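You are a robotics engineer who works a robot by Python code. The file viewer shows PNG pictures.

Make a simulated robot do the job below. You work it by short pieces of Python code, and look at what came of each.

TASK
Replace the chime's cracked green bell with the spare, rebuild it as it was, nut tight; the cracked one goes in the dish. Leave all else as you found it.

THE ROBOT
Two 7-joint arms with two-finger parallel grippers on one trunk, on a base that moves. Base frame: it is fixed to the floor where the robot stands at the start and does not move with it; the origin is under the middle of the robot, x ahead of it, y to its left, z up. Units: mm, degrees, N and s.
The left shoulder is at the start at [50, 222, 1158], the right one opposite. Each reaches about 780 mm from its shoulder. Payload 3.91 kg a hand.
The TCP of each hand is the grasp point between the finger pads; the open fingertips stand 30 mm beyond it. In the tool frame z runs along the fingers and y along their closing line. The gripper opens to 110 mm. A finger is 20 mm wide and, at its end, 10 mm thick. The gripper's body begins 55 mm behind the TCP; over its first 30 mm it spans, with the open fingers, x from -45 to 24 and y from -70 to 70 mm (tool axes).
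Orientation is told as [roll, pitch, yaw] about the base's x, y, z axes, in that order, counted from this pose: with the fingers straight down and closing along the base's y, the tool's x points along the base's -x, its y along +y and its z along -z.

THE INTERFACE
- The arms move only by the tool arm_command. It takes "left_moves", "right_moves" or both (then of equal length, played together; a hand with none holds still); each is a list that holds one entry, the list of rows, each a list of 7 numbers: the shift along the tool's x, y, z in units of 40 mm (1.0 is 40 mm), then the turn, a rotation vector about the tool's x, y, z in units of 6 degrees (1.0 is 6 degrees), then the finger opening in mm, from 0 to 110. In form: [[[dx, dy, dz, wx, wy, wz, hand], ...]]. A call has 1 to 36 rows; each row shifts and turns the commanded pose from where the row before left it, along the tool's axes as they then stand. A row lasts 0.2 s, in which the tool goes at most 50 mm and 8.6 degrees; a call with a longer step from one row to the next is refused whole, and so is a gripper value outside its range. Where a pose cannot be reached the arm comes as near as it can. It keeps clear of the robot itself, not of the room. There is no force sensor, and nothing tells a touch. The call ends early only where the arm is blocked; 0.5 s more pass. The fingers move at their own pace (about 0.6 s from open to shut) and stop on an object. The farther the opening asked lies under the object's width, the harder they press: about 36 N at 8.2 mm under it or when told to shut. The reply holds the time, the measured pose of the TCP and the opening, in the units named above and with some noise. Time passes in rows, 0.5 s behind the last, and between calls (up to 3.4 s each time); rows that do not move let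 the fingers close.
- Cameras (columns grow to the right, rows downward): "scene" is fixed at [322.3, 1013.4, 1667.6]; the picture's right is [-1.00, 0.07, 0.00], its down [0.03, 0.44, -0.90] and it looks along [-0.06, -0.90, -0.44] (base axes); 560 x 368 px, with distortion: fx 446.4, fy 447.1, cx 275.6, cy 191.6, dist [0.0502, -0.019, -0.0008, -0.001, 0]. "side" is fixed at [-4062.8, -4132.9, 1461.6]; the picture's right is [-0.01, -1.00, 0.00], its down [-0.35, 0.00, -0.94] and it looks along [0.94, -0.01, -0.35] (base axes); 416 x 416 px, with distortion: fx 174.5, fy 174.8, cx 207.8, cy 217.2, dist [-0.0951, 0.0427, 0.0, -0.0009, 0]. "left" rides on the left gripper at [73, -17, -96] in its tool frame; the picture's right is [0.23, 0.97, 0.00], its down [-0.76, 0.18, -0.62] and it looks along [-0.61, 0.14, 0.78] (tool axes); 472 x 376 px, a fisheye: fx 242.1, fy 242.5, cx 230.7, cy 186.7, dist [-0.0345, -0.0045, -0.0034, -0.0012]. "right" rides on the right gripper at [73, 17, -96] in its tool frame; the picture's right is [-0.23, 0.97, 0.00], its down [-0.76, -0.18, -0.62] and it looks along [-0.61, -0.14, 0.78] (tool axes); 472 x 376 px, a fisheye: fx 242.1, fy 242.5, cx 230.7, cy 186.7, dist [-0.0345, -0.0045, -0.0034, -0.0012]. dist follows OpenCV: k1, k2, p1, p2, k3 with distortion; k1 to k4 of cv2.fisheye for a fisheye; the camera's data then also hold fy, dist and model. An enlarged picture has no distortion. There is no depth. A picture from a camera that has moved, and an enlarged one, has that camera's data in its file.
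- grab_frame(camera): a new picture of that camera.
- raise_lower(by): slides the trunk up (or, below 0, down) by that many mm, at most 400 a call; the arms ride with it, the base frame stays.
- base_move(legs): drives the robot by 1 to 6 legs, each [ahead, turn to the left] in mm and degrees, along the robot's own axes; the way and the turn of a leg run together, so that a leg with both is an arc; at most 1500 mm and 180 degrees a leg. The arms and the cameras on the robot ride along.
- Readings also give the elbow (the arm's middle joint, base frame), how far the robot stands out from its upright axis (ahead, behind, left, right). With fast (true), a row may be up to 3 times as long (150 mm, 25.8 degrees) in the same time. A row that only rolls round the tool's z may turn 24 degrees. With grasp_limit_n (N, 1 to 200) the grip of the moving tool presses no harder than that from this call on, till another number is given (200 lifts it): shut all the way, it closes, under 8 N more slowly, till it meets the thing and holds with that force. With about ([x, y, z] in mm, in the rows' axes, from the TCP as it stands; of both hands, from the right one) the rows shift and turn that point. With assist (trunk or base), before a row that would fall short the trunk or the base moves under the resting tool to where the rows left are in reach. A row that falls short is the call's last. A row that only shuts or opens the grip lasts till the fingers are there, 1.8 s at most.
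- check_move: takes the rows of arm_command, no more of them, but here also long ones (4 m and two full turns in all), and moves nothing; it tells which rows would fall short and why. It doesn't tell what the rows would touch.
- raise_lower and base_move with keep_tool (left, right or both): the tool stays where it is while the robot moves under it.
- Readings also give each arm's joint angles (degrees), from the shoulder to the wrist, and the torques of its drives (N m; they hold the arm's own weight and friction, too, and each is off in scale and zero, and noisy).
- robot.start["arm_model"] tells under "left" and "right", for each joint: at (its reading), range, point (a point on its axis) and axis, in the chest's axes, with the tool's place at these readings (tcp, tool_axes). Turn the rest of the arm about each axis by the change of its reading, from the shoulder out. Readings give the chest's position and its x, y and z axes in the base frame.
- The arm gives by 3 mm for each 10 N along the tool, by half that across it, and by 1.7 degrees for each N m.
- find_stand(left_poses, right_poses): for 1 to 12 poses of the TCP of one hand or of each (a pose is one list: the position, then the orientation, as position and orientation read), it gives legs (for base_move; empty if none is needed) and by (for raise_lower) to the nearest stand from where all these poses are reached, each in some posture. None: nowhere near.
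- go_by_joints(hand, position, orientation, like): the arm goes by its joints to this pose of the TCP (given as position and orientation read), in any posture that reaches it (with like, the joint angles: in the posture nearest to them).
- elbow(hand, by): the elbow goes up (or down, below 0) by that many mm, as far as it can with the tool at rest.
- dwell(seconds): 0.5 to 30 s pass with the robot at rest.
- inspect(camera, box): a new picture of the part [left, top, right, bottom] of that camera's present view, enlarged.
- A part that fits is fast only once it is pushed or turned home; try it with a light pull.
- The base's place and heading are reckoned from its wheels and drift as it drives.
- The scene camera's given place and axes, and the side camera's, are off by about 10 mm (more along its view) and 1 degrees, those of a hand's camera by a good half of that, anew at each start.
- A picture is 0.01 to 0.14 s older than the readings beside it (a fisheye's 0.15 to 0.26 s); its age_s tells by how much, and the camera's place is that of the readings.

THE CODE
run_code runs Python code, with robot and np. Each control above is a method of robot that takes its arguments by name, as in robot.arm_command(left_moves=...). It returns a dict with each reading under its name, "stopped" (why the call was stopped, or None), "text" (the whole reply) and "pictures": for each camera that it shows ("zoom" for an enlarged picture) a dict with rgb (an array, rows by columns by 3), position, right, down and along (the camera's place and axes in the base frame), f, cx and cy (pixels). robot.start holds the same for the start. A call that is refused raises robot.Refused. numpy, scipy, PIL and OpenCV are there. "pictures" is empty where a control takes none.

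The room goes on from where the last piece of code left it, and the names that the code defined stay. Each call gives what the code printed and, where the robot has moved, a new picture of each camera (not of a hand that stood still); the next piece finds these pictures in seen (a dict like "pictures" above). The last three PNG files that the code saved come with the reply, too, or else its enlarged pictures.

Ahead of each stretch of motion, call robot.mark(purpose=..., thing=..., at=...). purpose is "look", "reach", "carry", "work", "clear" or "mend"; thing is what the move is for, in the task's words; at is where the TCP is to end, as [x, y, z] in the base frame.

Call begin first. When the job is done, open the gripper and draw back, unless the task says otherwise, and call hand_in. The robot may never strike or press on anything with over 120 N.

Request:
begin()

```text
The code runs in /workdir/runs/start0.
time_s: 0.0
left_position: [340.8, 4.1, 1163.9]
left_orientation: [0.1, 0.0, 0.1]
left_width: 110.1
left_joint angles: [117.9, 15.8, -83.2, 98.2, -61.0, 99.4, -93.4]
left_joint torques: [12.55, 0.95, 5.09, -2.73, 0.13, -0.05, 0.14]
left_elbow: [306.4, 284.3, 1295.8]
right_position: [271.3, -300.8, 1177.8]
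right_orientation: [0.0, -0.1, 0.0]
right_width: 110.1
right_joint angles: [5.5, 117.5, 28.6, 123.3, -47.7, 99.9, -137.0]
right_joint torques: [3.46, 7.24, 4.03, -3.34, -0.11, 0.04, -0.12]
right_elbow: [52.4, -484.0, 1303.0]
trunk travel left (down, up): [-400.0, 82.0]
robot x, y, heading: [0.1, -3.2, -0.1]
stands out: [388.0, 293.0, 338.0, 556.0]
chest position: [0.7, -0.2, 1158.5]
chest axes: [[1.0, 0.0, 0.0], [0.0, 1.0, 0.0], [0.0, 0.0, 1.0]]
at 0 s; pictures: scene, right, left, side
```

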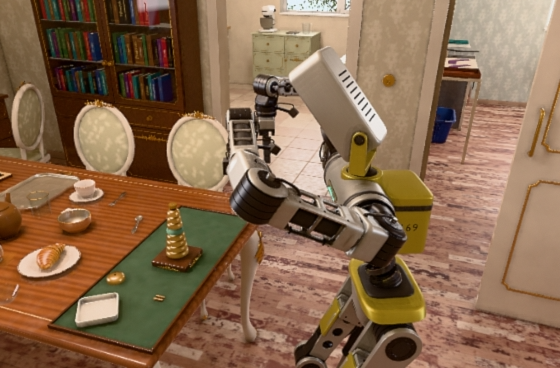

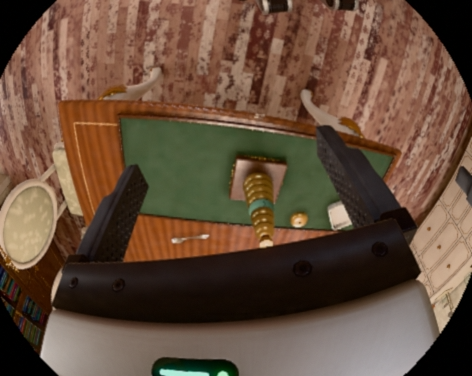

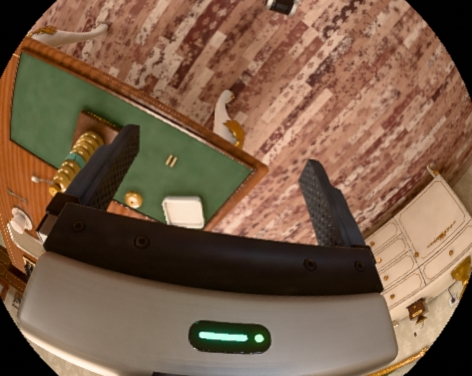

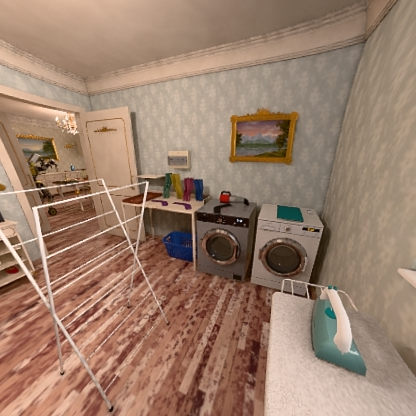

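```python
print(robot.start.keys())
for k,v in robot.start.items():
    if k not in ('pictures',): print(k, v)
for c,p in robot.start['pictures'].items():
    print(c,{k:v for k,v in p.items() if k!='rgb'})
a=robot.inspect(camera='scene',box=[140,195,220,280])
b=robot.inspect(camera='scene',box=[70,255,180,335])
c=robot.inspect(camera='right',box=[215,145,315,255])
print(a['text'])
print({k:v for k,v in a['pictures']['zoom'].items() if k!='rgb'}, a['pictures']['zoom']['rgb'].shape)
```

```text
dict_keys(['stopped', 'text', 'time_s', 'left_position', 'left_orientation', 'left_width', 'left_joint angles', 'left_joint torques', 'left_elbow', 'right_position', 'right_orientation', 'right_width', 'right_joint angles', 'right_joint torques', 'right_elbow', 'trunk travel left (down, up)', 'robot x, y, heading', 'stands out', 'chest position', 'chest axes', 'pictures', 'arm_model'])
stopped None
text time_s: 0.0
left_position: [340.8, 4.1, 1163.9]
left_orientation: [0.1, 0.0, 0.1]
left_width: 110.1
left_joint angles: [117.9, 15.8, -83.2, 98.2, -61.0, 99.4, -93.4]
left_joint torques: [12.55, 0.95, 5.09, -2.73, 0.13, -0.05, 0.14]
left_elbow: [306.4, 284.3, 1295.8]
right_position: [271.3, -300.8, 1177.8]
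right_orientation: [0.0, -0.1, 0.0]
right_width: 110.1
right_joint angles: [5.5, 117.5, 28.6, 123.3, -47.7, 99.9, -137.0]
right_joint torques: [3.46, 7.24, 4.03, -3.34, -0.11, 0.04, -0.12]
right_elbow: [52.4, -484.0, 1303.0]
trunk travel left (down, up): [-400.0, 82.0]
robot x, y, heading: [0.1, -3.2, -0.1]
stands out: [388.0, 293.0, 338.0, 556.0]
chest position: [0.7, -0.2, 1158.5]
chest axes: [[1.0, 0.0, 0.0], [0.0, 1.0, 0.0], [0.0, 0.0, 1.0]]
time_s 0.0
left_position [340.8, 4.1, 1163.9]
left_orientation [0.1, 0.0, 0.1]
left_width 110.1
left_joint angles [117.9, 15.8, -83.2, 98.2, -61.0, 99.4, -93.4]
left_joint torques [12.55, 0.95, 5.09, -2.73, 0.13, -0.05, 0.14]
left_elbow [306.4, 284.3, 1295.8]
right_position [271.3, -300.8, 1177.8]
right_orientation [0.0, -0.1, 0.0]
right_width 110.1
right_joint angles [5.5, 117.5, 28.6, 123.3, -47.7, 99.9, -137.0]
right_joint torques [3.46, 7.24, 4.03, -3.34, -0.11, 0.04, -0.12]
right_elbow [52.4, -484.0, 1303.0]
trunk travel left (down, up) [-400.0, 82.0]
robot x, y, heading [0.1, -3.2, -0.1]
stands out [388.0, 293.0, 338.0, 556.0]
chest position [0.7, -0.2, 1158.5]
chest axes [[1.0, 0.0, 0.0], [0.0, 1.0, 0.0], [0.0, 0.0, 1.0]]
arm_model {'left': {'at': [117.87, 15.78, -83.25, 98.21, -61.04, 99.37, -93.43], 'range': [[-66.0, 170.0], [-23.0, 147.0], [-147.0, 147.0], [2.0, 144.0], [-164.0, 164.0], [-115.0, 115.0], [-172.0, 172.0]], 'point': [[50.0, 157.8, 0.0], [50.0, 222.2, 0.0], [125.9, 246.5, 40.2], [306.8, 284.1, 138.5], [329.8, 196.0, 163.1], [341.6, 3.1, 195.2], [341.6, 3.1, 140.2]], 'axis': [[0.0, -1.0, 0.0], [-0.4675, 0.0, 0.884], [-0.8507, -0.2719, -0.4499], [0.4925, -0.1132, -0.8629], [-0.0603, 0.9847, -0.1636], [0.9981, 0.0613, 0.0005], [-0.0006, 0.0007, 1.0]], 'slides': [False, False, False, False, False, False, False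], 'tcp': [341.7, 3.0, 5.2], 'tool_axes': [[-1.0, -0.0014, -0.0006], [-0.0014, 1.0, -0.0007], [0.0006, -0.0007, -1.0]]}, 'right': {'at': [5.54, 117.5, 28.62, 123.32, -47.72, 99.86, -136.95], 'range': [[-66.0, 170.0], [-23.0, 147.0], [-147.0, 147.0], [2.0, 144.0], [-164.0, 164.0], [-115.0, 115.0], [-172.0, 172.0]], 'point': [[50.0, -157.8, 0.0], [50.0, -222.2, 0.0], [46.0, -301.4, 41.0], [53.4, -481.8, 146.9], [128.2, -432.2, 176.0], [269.2, -300.6, 209.6], [269.3, -300.6, 154.6]], 'axis': [[0.0, -1.0, 0.0], [-0.9953, 0.0, -0.0965], [-0.0446, -0.887, 0.4596], [-0.5519, 0.4054, 0.7288], [0.7203, 0.6721, 0.1716], [-0.6822, 0.7312, -0.0001], [0.0004, 0.0002, -1.0]], 'slides': [False, False, False, False, False, False, False], 'tcp': [269.3, -300.6, 19.6], 'tool_axes': [[-1.0, 0.0006, -0.0004], [0.0006, 1.0, 0.0002], [0.0004, 0.0002, -1.0]]}}
scene {'position': array([ 322.3, 1013.4, 1667.6]), 'right': array([-0.9974,  0.072 ,  0.    ]), 'down': array([ 0.0318,  0.44  , -0.8974]), 'along': array([-0.0646, -0.8951, -0.4411]), 'f': 446.4, 'cx': 275.6, 'cy': 191.6, 'fy': 447.1, 'dist': array([ 0.0502, -0.019 , -0.0008, -0.001 ,  0.    ]), 'model': 'radial', 'age_s': 0.035}
right {'position': array([ 198. , -283.6, 1272.9]), 'right': array([2.282e-01, 9.736e-01, 8.000e-04]), 'down': array([ 0.7606, -0.1787,  0.6242]), 'along': array([ 0.6078, -0.1418, -0.7812]), 'f': 242.1, 'cx': 230.7, 'cy': 186.7, 'fy': 242.5, 'dist': array([-0.0345, -0.0045, -0.0034, -0.0012]), 'model': 'fisheye', 'age_s': 0.243}
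left {'position': array([ 269.4,  -13.5, 1260. ]), 'right': array([-2.274e-01,  9.738e-01, -2.000e-04]), 'down': array([0.7616, 0.178 , 0.6231]), 'along': array([ 0.6069,  0.1416, -0.7821]), 'f': 242.1, 'cx': 230.7, 'cy': 186.7, 'fy': 242.5, 'dist': array([-0.0345, -0.0045, -0.0034, -0.0012]), 'model': 'fisheye', 'age_s': 0.184}
side {'position': array([-4062.8, -4132.9,  1461.6]), 'right': array([-0.0109, -0.9999,  0.    ]), 'down': array([-0.3497,  0.0038, -0.9368]), 'along': array([ 0.9368, -0.0102, -0.3497]), 'f': 174.5, 'cx': 207.8, 'cy': 217.2, 'fy': 174.8, 'dist': array([-0.0951,  0.0427,  0.    , -0.0009,  0.    ]), 'model': 'radial', 'age_s': 0.047}
4.36 times; it has an f, cx and cy of its own
{'position': array([ 322.3, 1013.4, 1667.6]), 'right': array([-0.9974,  0.072 ,  0.    ]), 'down': array([ 0.0318,  0.44  , -0.8974]), 'along': array([-0.0646, -0.8951, -0.4411]), 'f': 1945.0, 'cx': 694.4, 'cy': -14.7, 'age_s': 0.035} (369, 560, 3)
at 0 s; pictures: 002_zoom.png, 003_zoom.png, 004_zoom.png
```

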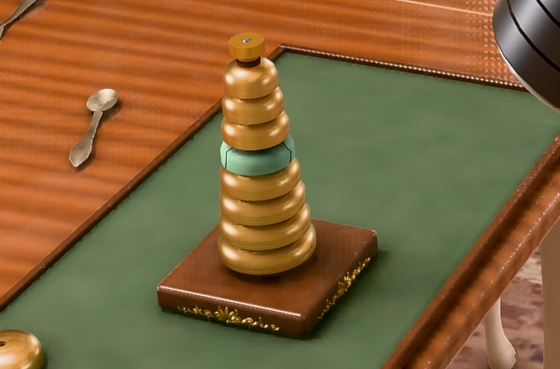

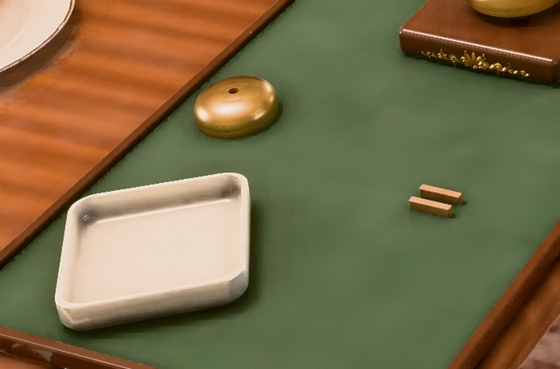

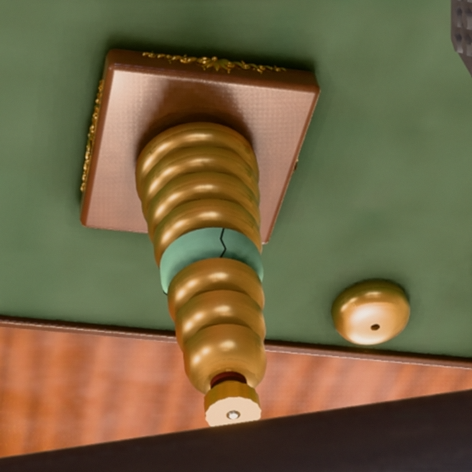

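```python
from PIL import Image
import cv2
Z={}
def zoom(cam,box,name=None,scale=2):
    r=robot.inspect(camera=cam,box=box); p=r['pictures']['zoom']
    if name:
        Z[name]=p
        im=Image.fromarray(p['rgb']); im=im.resize((int(im.width*scale),int(im.height*scale)),Image.BICUBIC); im.save(name+'.png')
    print(name,r['text'],p['rgb'].shape,p['f'],p['cx'],p['cy'])
    return p
zoom('scene',[155,198,195,248],'s1')
zoom('right',[235,195,290,255],'r1')
zoom('left',[25,100,125,210],'l1')
```

```text
s1 7.42 times; it has an f, cx and cy of its own (369, 560, 3) 3312.3 1023.6 -47.6
r1 7.27 times; it has an f, cx and cy of its own (472, 472, 3) 1760.8 -7.1 -55.8
l1 2.32 times; it has an f, cx and cy of its own (472, 472, 3) 560.6 736.6 352.6
at 0 s; pictures: s1.png, r1.png, l1.png
```

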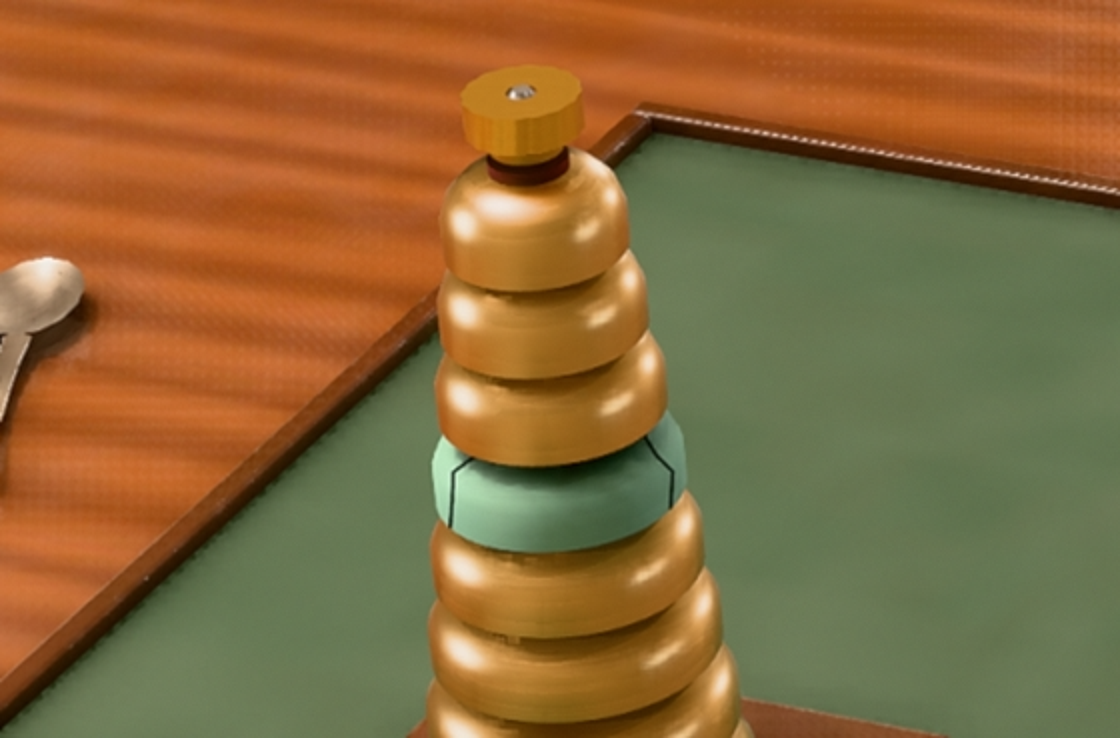

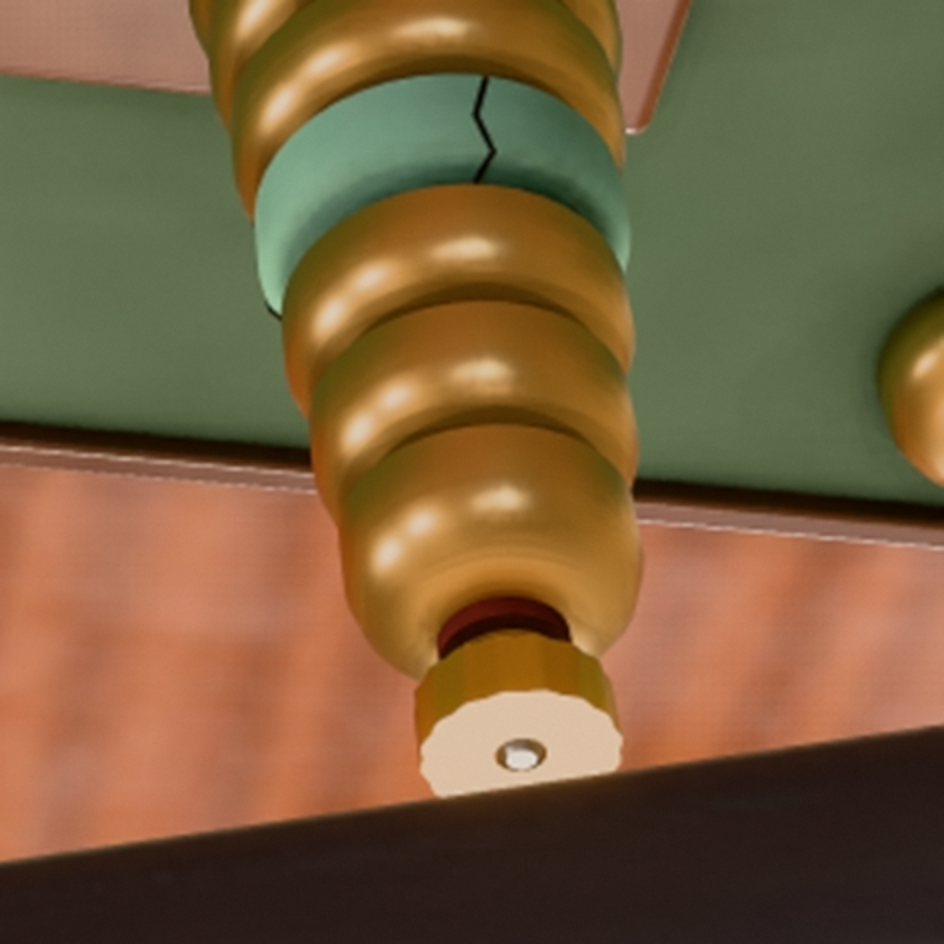

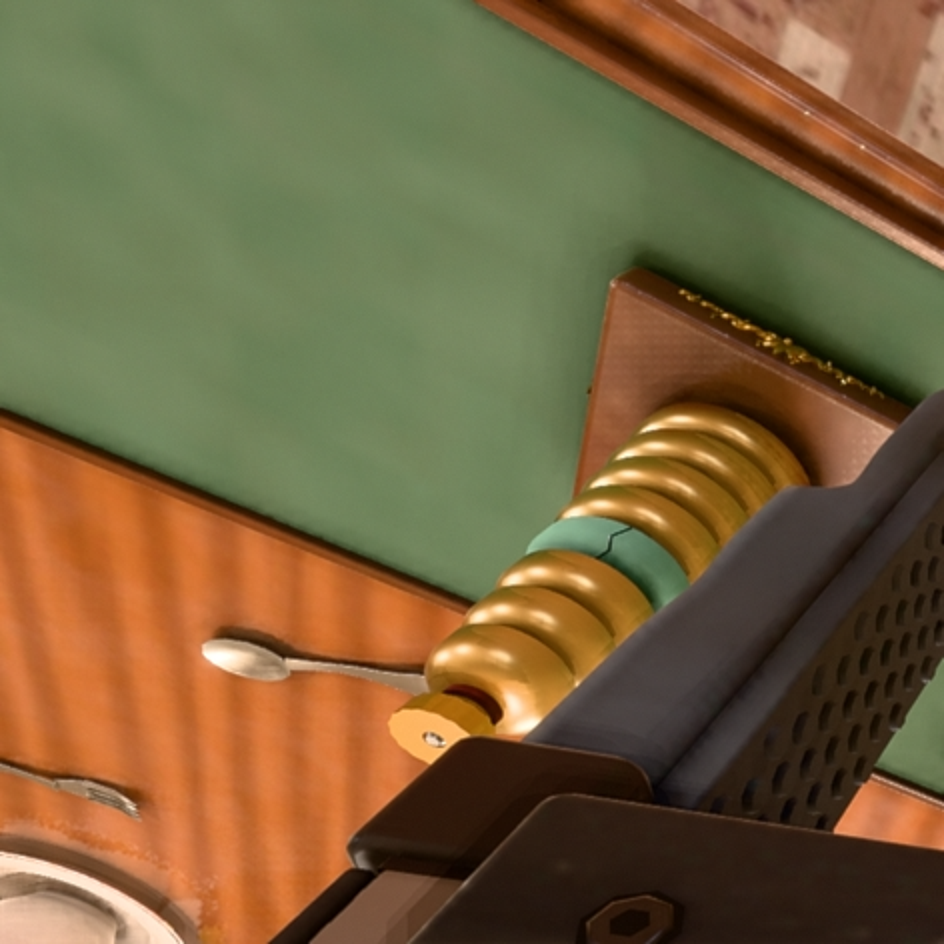

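```python
def ray(p,u,v):
    if 'model' in p and p.get('model')=='fisheye':
        K=np.array([[p['f'],0,p['cx']],[0,p['fy'],p['cy']],[0,0,1.]])
        x,y=cv2.fisheye.undistortPoints(np.array([[[u,v]]],float),K,np.array(p['dist'],float))[0,0]
    elif p.get('model')=='radial':
        K=np.array([[p['f'],0,p['cx']],[0,p['fy'],p['cy']],[0,0,1.]])
        x,y=cv2.undistortPoints(np.array([[[u,v]]],float),K,np.array(p['dist'],float))[0,0]
    else:
        x=(u-p['cx'])/p['f']; y=(v-p['cy'])/p['f']
    d=x*np.array(p['right'])+y*np.array(p['down'])+np.array(p['along'])
    return np.array(p['position'],float),d/np.linalg.norm(d)
def tri(rays):
    A=np.zeros((3,3));b=np.zeros(3)
    for o,d in rays:
        M=np.eye(3)-np.outer(d,d);A+=M;b+=M@o
    X=np.linalg.solve(A,b)
    return X,[round(float(np.linalg.norm(np.cross(X-o,d))),1) for o,d in rays]
def onz(p,u,v,z):
    o,d=ray(p,u,v); return o+d*(z-o[2])/d[2]
def proj(p,X):
    X=np.atleast_2d(np.array(X,float))-np.array(p['position'])
    c=np.stack([X@p['right'],X@p['down'],X@p['along']],1)
    if p.get('model')=='fisheye':
        K=np.array([[p['f'],0,p['cx']],[0,p['fy'],p['cy']],[0,0,1.]])
        return cv2.fisheye.projectPoints(c[None],np.zeros(3),np.zeros(3),K,np.array(p['dist'],float))[0][0]
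    if p.get('model')=='radial':
        K=np.array([[p['f'],0,p['cx']],[0,p['fy'],p['cy']],[0,0,1.]])
        return cv2.projectPoints(c,np.zeros(3),np.zeros(3),K,np.array(p['dist'],float))[0][:,0]
    return np.stack([p['cx']+p['f']*c[:,0]/c[:,2],p['cy']+p['f']*c[:,1]/c[:,2]],1)
def zr(name,u,v,s=2): return ray(Z[name],(u+.5)/s-.5,(v+.5)/s-.5)
np.set_printoptions(precision=1,suppress=True)
print(tri([zr('s1',521,93),zr('r1',521,755),zr('l1',433,739)]))
print(tri([zr('r1',521,755),zr('l1',433,739)]))
print(tri([zr('s1',521,93),zr('r1',521,755)]))
zoom('scene',[70,255,180,335],'s2')
zoom('left',[115,135,215,235],'l2')
zoom('right',[270,165,370,245],'r2')
```

```text
(array([ 569.6, -294.6,  987.6]), [5.6, 7.0, 9.0])
(array([ 590.1, -301.2,  972.6]), [2.9, 2.9])
(array([ 566.7, -299.5,  989.7]), [3.5, 3.5])
s2 4.64 times; it has an f, cx and cy of its own (369, 560, 3) 2071.4 971.6 -291.1
l2 4.16 times; it has an f, cx and cy of its own (472, 472, 3) 1007.7 537.2 244.1
r2 3.80 times; it has an f, cx and cy of its own (472, 472, 3) 920.1 -151.3 153.0
at 0 s; pictures: s2.png, l2.png, r2.png
```

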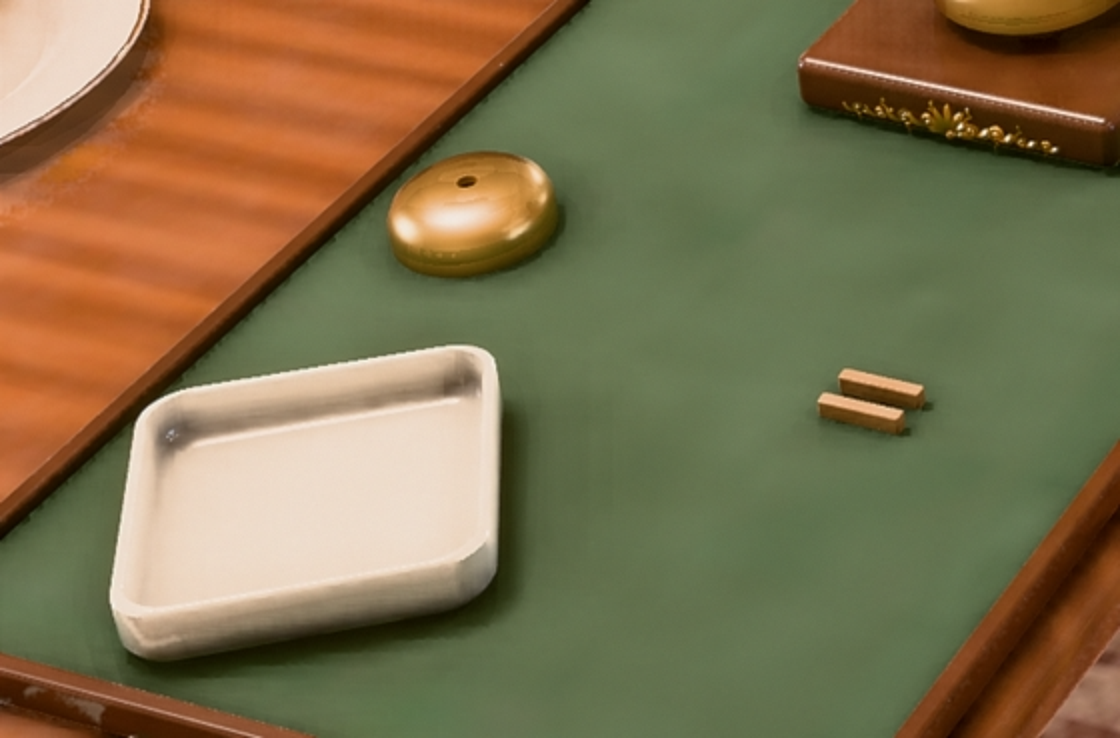

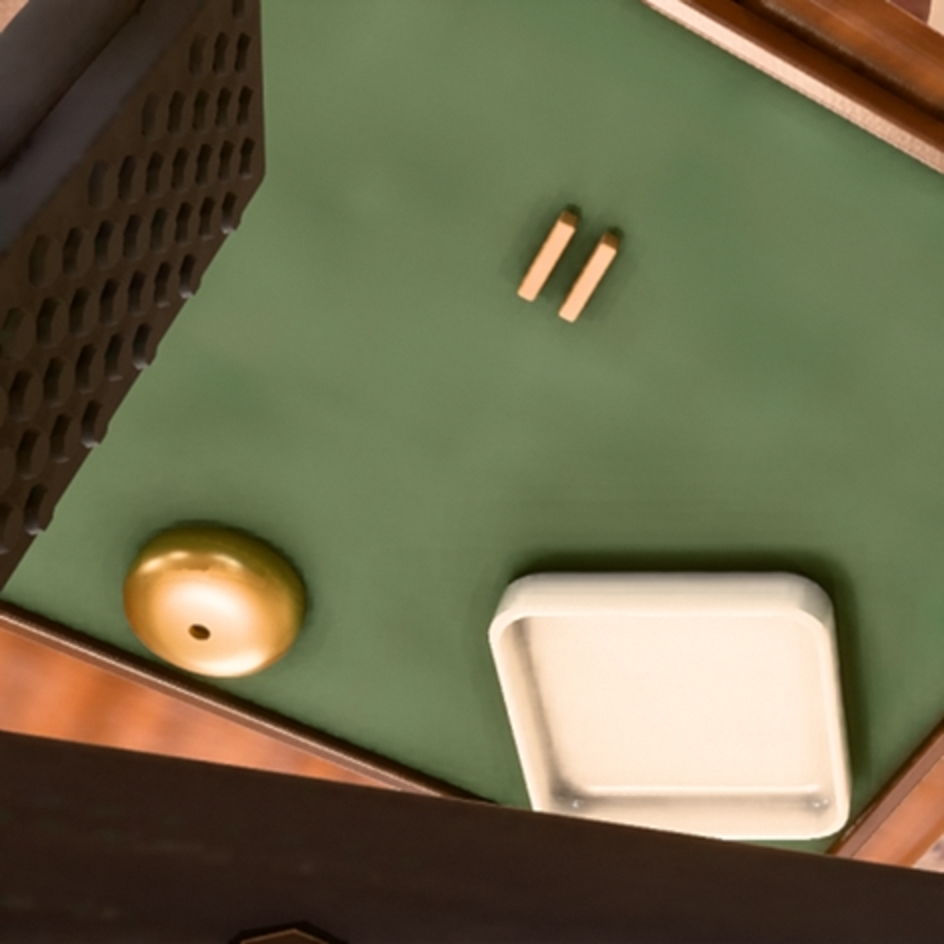

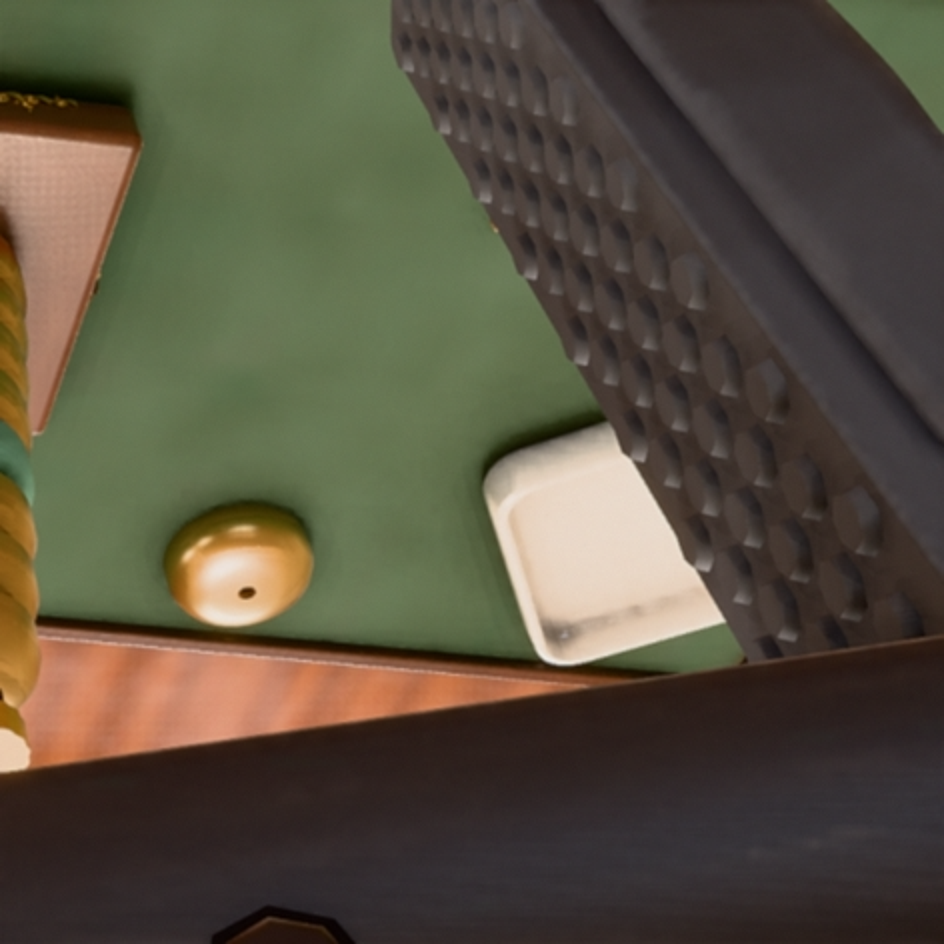

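```python
print('spare hole',tri([zr('s2',466,182),zr('l2',200,632),zr('r2',247,593)]))
print('bar1 far end',tri([zr('s2',845,372),zr('l2',527,296)]))
print('bar1 near end',tri([zr('s2',920,388),zr('l2',568,222)]))
print('bar2 far end',tri([zr('s2',823,396),zr('l2',568,317)]))
print('bar2 near end',tri([zr('s2',901,412),zr('l2',608,246)]))
zoom('scene',[145,232,210,282],'s3')
zoom('right',[222,148,294,210],'r3')
zoom('scene',[185,195,265,250],'s4')
```

```text
spare hole (array([ 751.9, -192.6,  793.5]), [3.4, 8.8, 6.8])
bar1 far end (array([604.3, -92.2, 786.8]), [0.2, 0.2])
bar1 near end (array([578.5, -83.1, 785.9]), [0.1, 0.1])
bar2 far end (array([609.3, -80.7, 786.4]), [0.1, 0.1])
bar2 near end (array([583.2, -71.7, 786. ]), [0.2, 0.2])
s3 7.41 times; it has an f, cx and cy of its own (369, 560, 3) 3306.9 1003.2 -297.4
r3 6.35 times; it has an f, cx and cy of its own (472, 472, 3) 1537.4 55.3 287.0
s4 6.72 times; it has an f, cx and cy of its own (369, 560, 3) 3000.4 619.2 -22.7
at 0 s; pictures: s3.png, r3.png, s4.png
```

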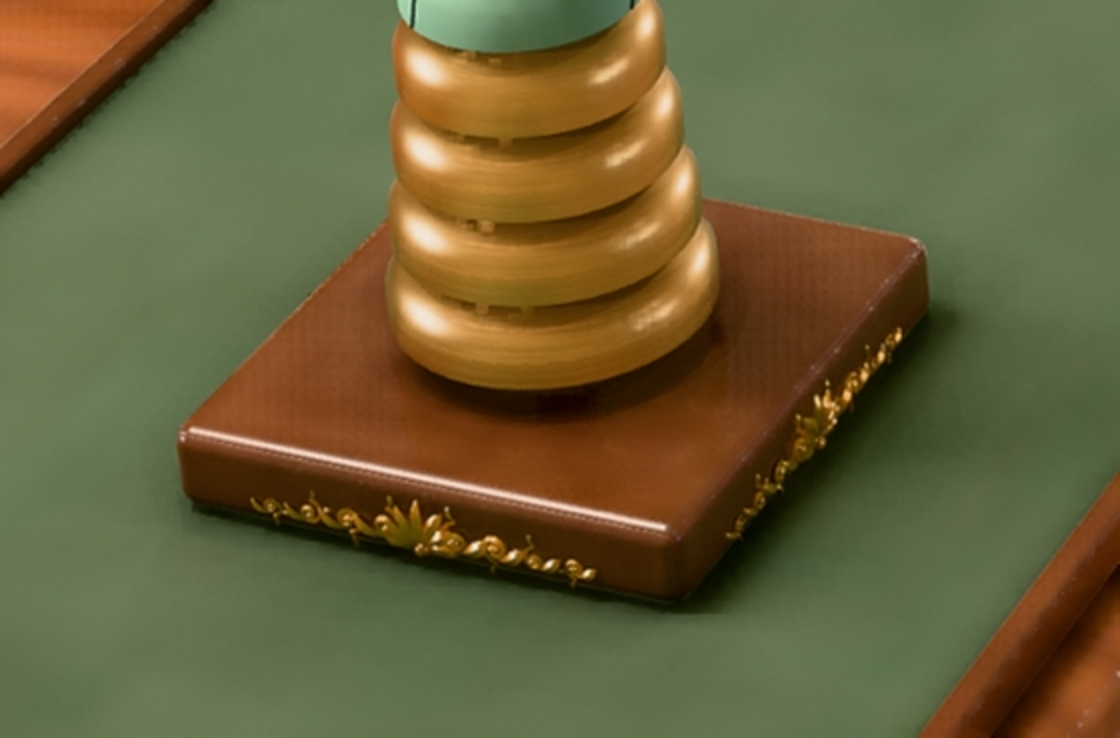

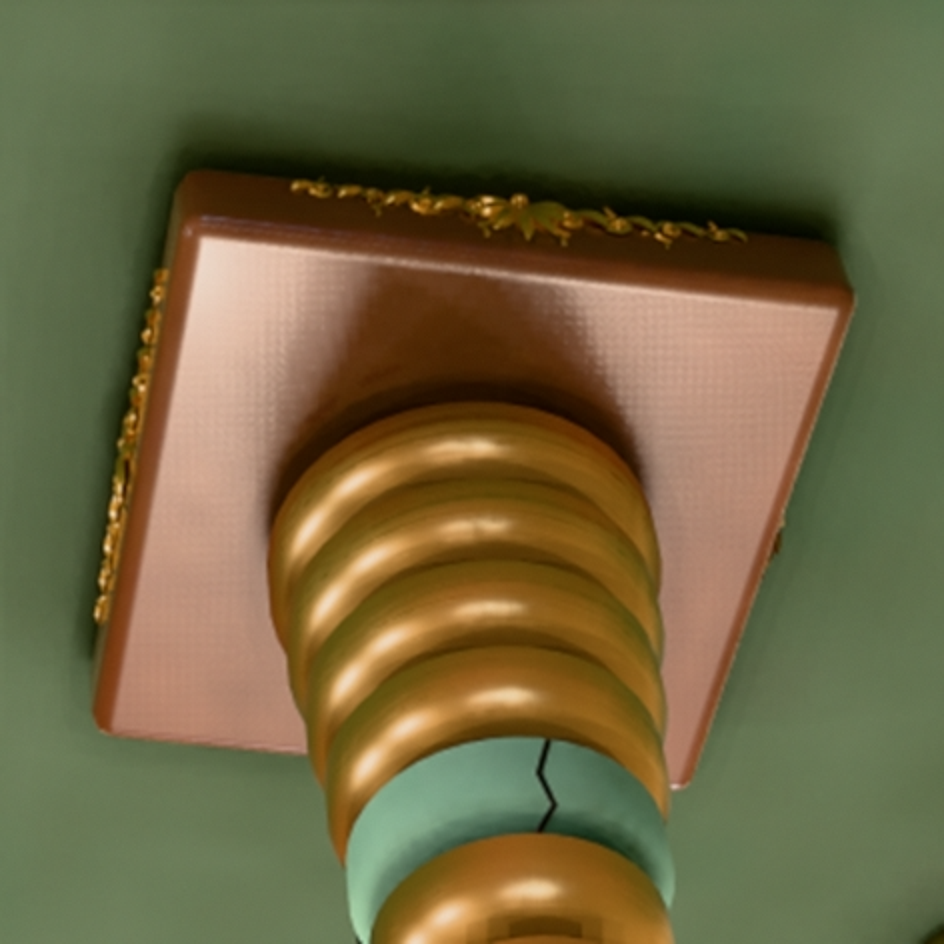

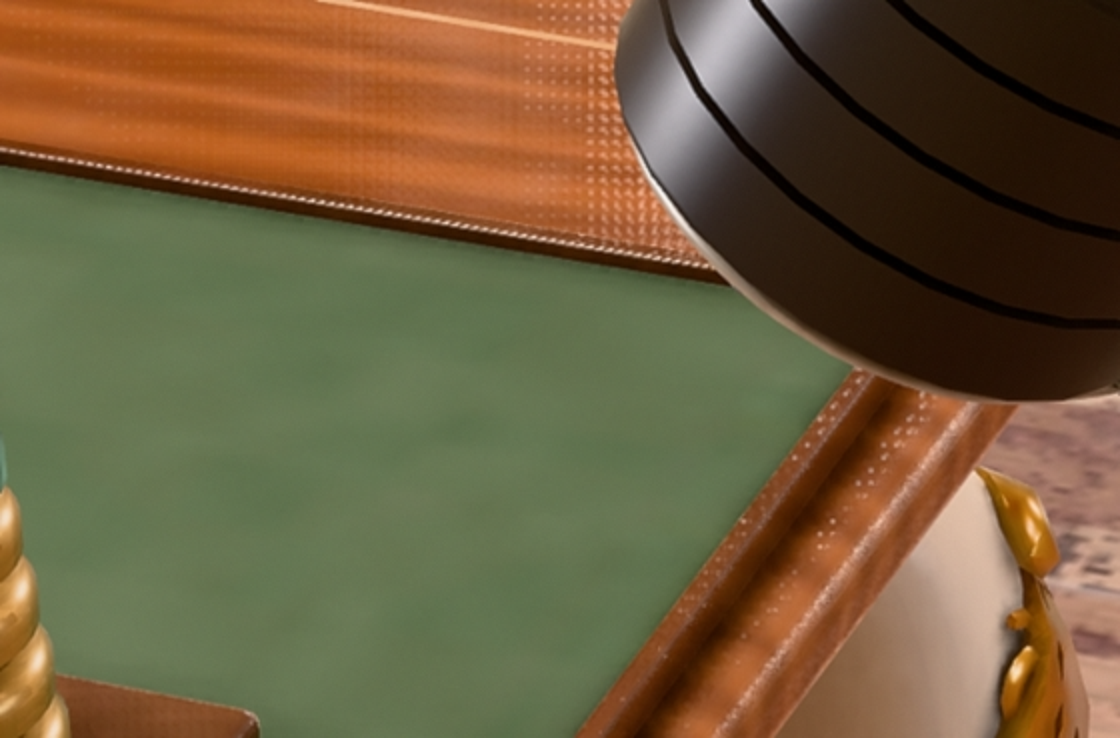

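```python
S=robot.start['pictures']
for n,p in S.items():
    if n!='side':
        im=Image.fromarray(p['rgb']); im.resize((im.width*3,im.height*3),Image.BICUBIC).save('full_'+n+'.png')
```

```text
at 0 s; pictures: full_scene.png, full_right.png, full_left.png
```

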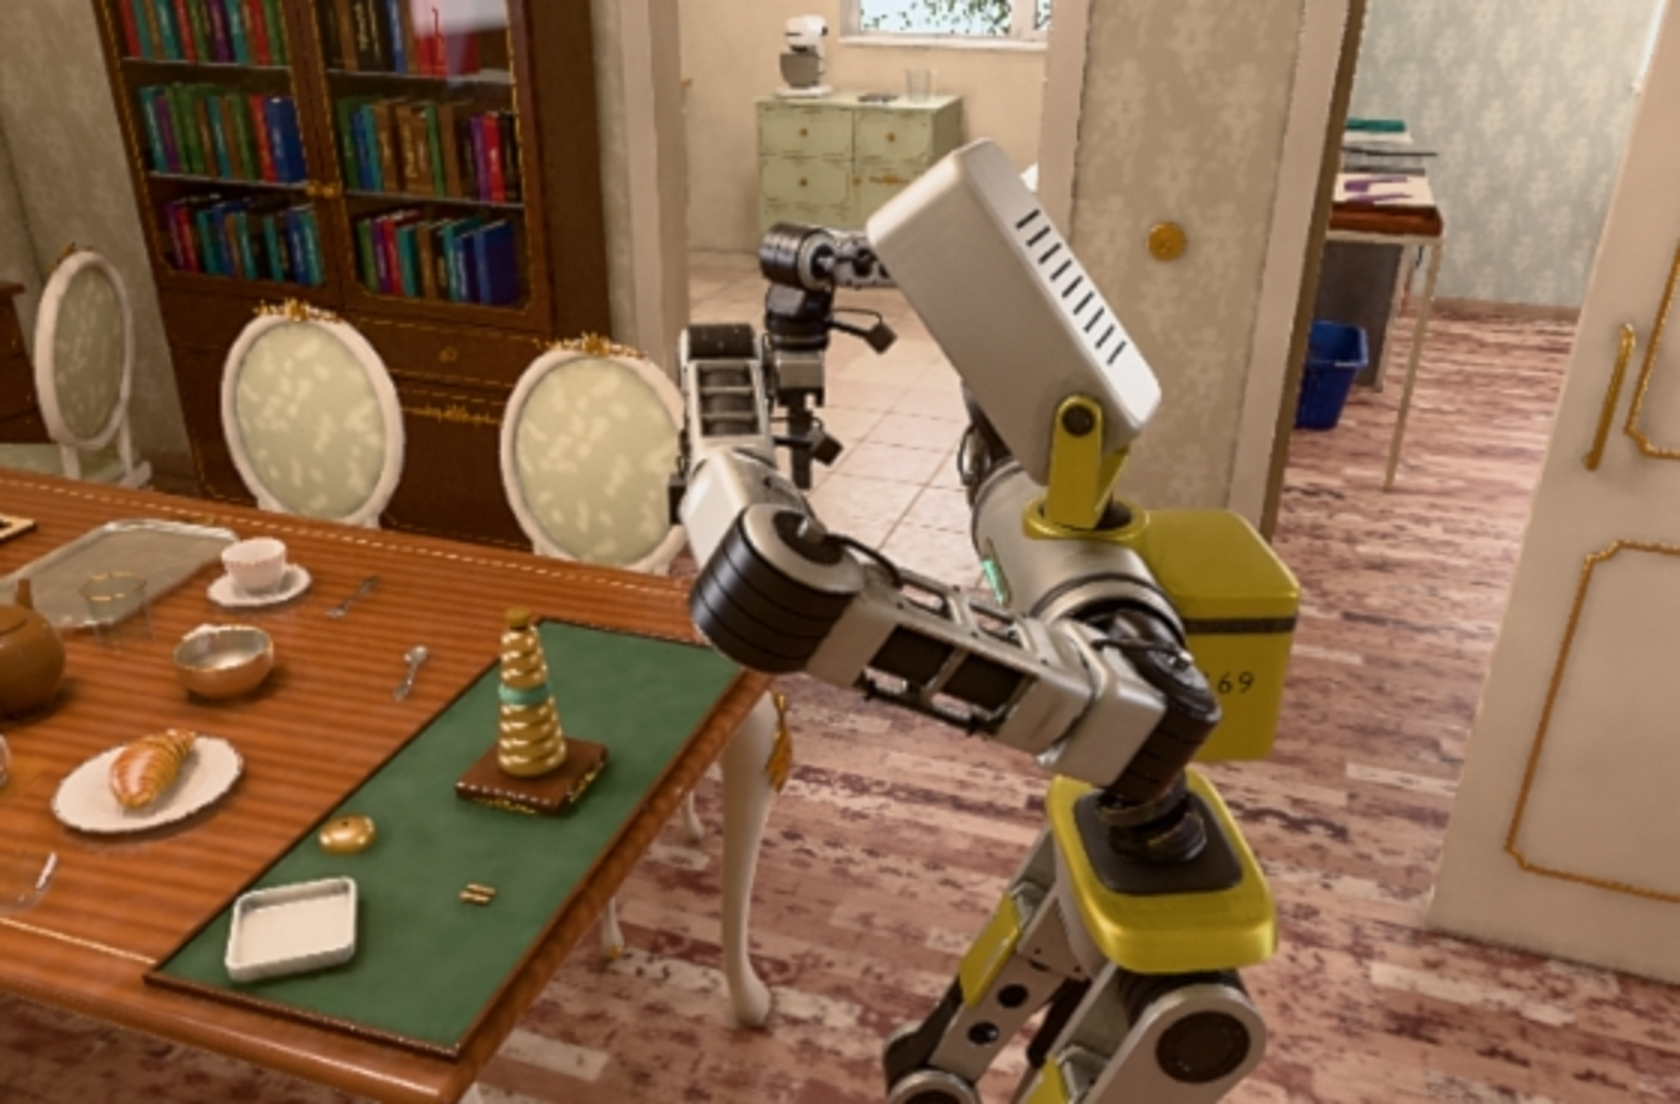

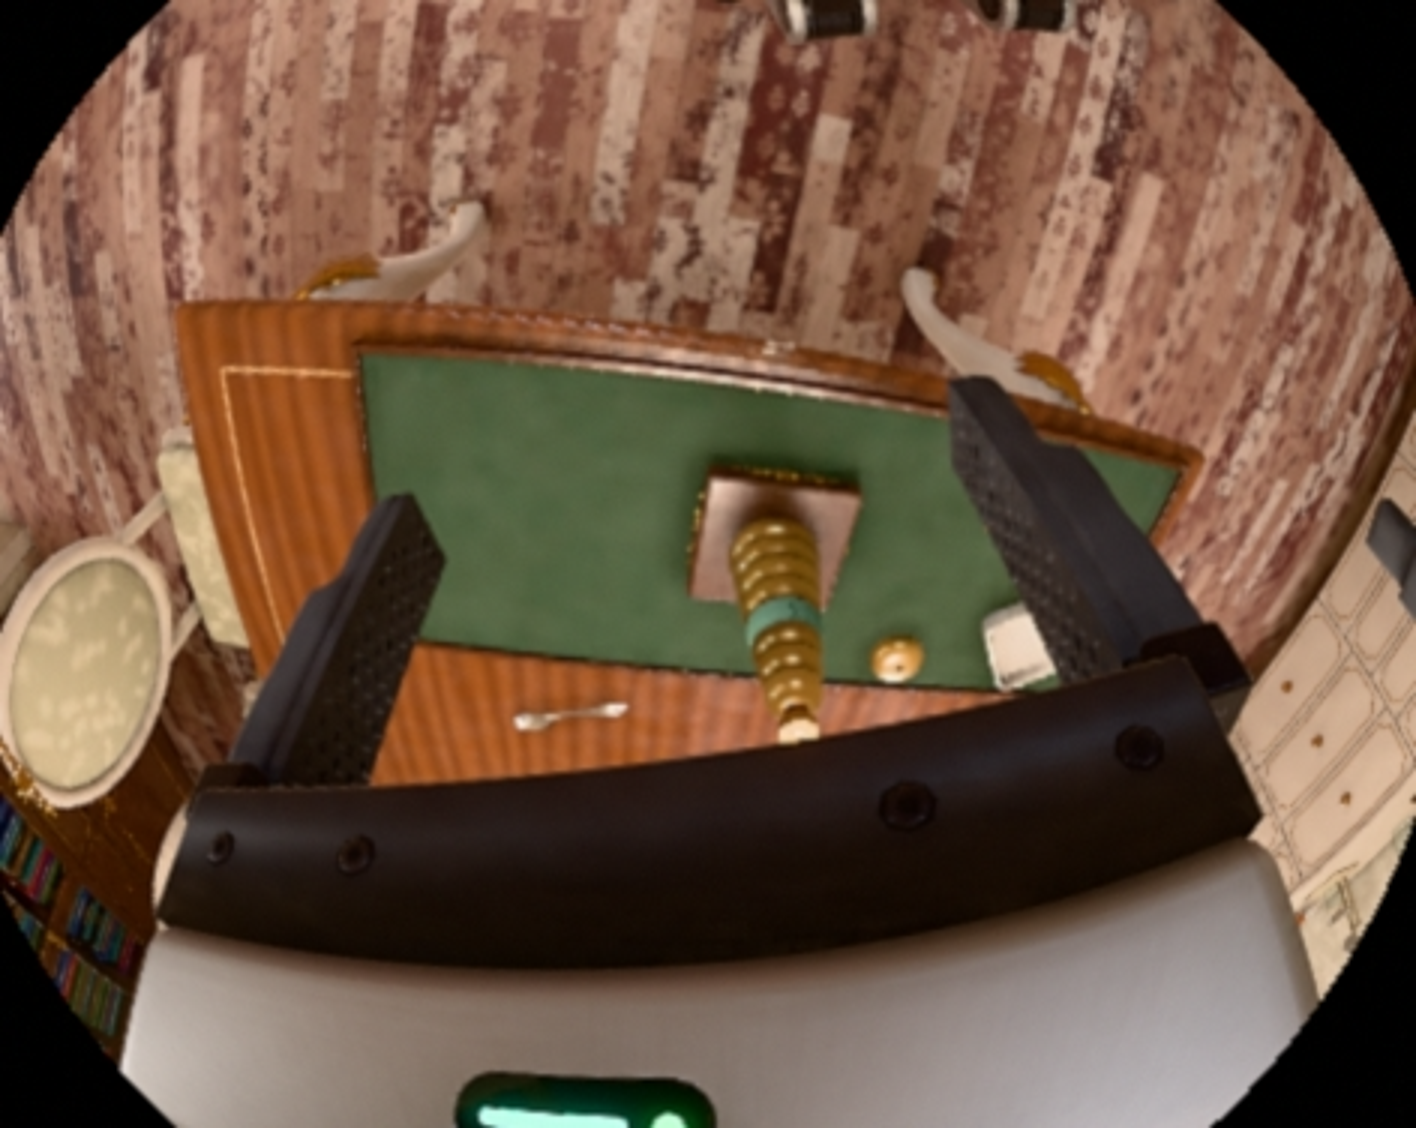

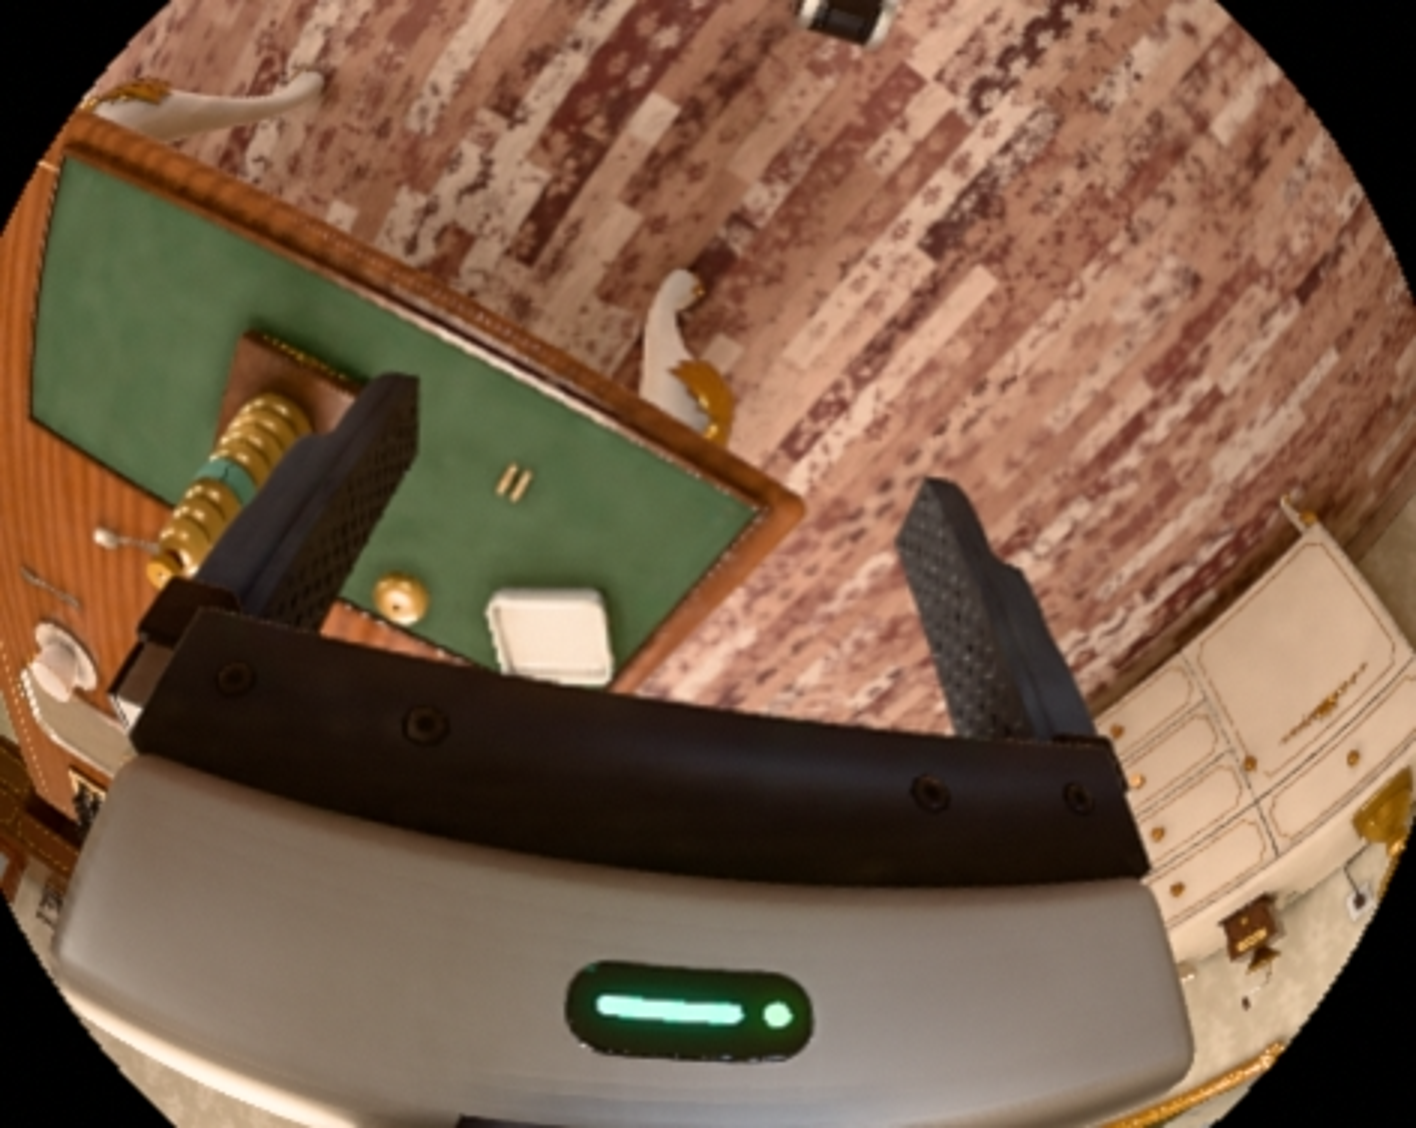

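```python
def fr(n,u,v,s=3,P=None): return ray((P or S)[n],(u+.5)/s-.5,(v+.5)/s-.5)
pts={'mat_nl':[fr('scene',455,1045),fr('left',757,511),fr('right',1182,468)],
 'mat_fr':[fr('scene',543,624),fr('left',35,415)],
 'mat_nr':[fr('left',66,155),fr('right',361,351)],
 'tab_nl':[fr('scene',457,1082),fr('left',802,505),fr('right',1202,455)],
 'dish_nr':[fr('scene',355,880),fr('left',490,600),fr('right',983,620)],
 }
from scipy.spatial.transform import Rotation as Rot
def T(X,a=-19): return Rot.from_euler('z',-a,degrees=True).apply(X)
for k,v in pts.items():
    X,e=tri(v); print(k,X,e,T(X))
for n,X in dict(rod=[572,-297,985],spare=[752,-193,793],rest=[594,-82,786]).items(): print(n,T(X))
o,d=fr('scene',293,928); X=o+d*(790-o[2])/d[2]; print('dish',X,T(X))
o,d=fr('right',180,308); X=o+d*(772-o[2])/d[2]; print('tab_nr',X,T(X))
o,d=fr('right',470,215); X=o+d*(0-o[2])/d[2]; print('leg r',X,T(X))
o,d=fr('left',690,290); X=o+d*(0-o[2])/d[2]; print('leg l',X,T(X))
zoom('scene',[225,70,315,170],'g1')
zoom('left',[60,110,160,220],'lf1')
zoom('left',[280,150,380,255],'lf2')
```

```text
mat_nl [583.9 110.4 774.2] [1.8, 2.8, 2.5] [516.2 294.5 774.2]
mat_fr [ 591.7 -616.5  804.5] [0.7, 0.7] [ 760.2 -390.3  804.5]
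mat_nr [ 334.5 -606.8  730.6] [2.6, 2.6] [ 513.8 -464.8  730.6]
tab_nl [577.4 144.8 765.2] [2.4, 6.2, 4.9] [498.8 324.9 765.2]
dish_nr [ 720.  -104.2  786.3] [4.9, 9.0, 7.4] [714.7 135.9 786.3]
rod [637.5 -94.6 985. ]
spare [773.9  62.3 793. ]
rest [588.3 115.9 786. ]
dish [761.6 -39.5 790. ] [732.9 210.6 790. ]
tab_nr [ 217.6 -739.   772. ] [ 446.3 -627.9  772. ]
leg r [ 329.3 -722.     0. ] [ 546.4 -575.5    0. ]
leg l [648.  69.   0.] [590.2 276.2   0. ]
g1 3.71 times; it has an f, cx and cy of its own (369, 560, 3) 1657.5 300.7 448.9
lf1 3.13 times; it has an f, cx and cy of its own (472, 472, 3) 758.2 701.2 327.8
lf2 3.58 times; it has an f, cx and cy of its own (472, 472, 3) 867.6 -179.9 164.8
at 0 s; pictures: g1.png, lf1.png, lf2.png
```

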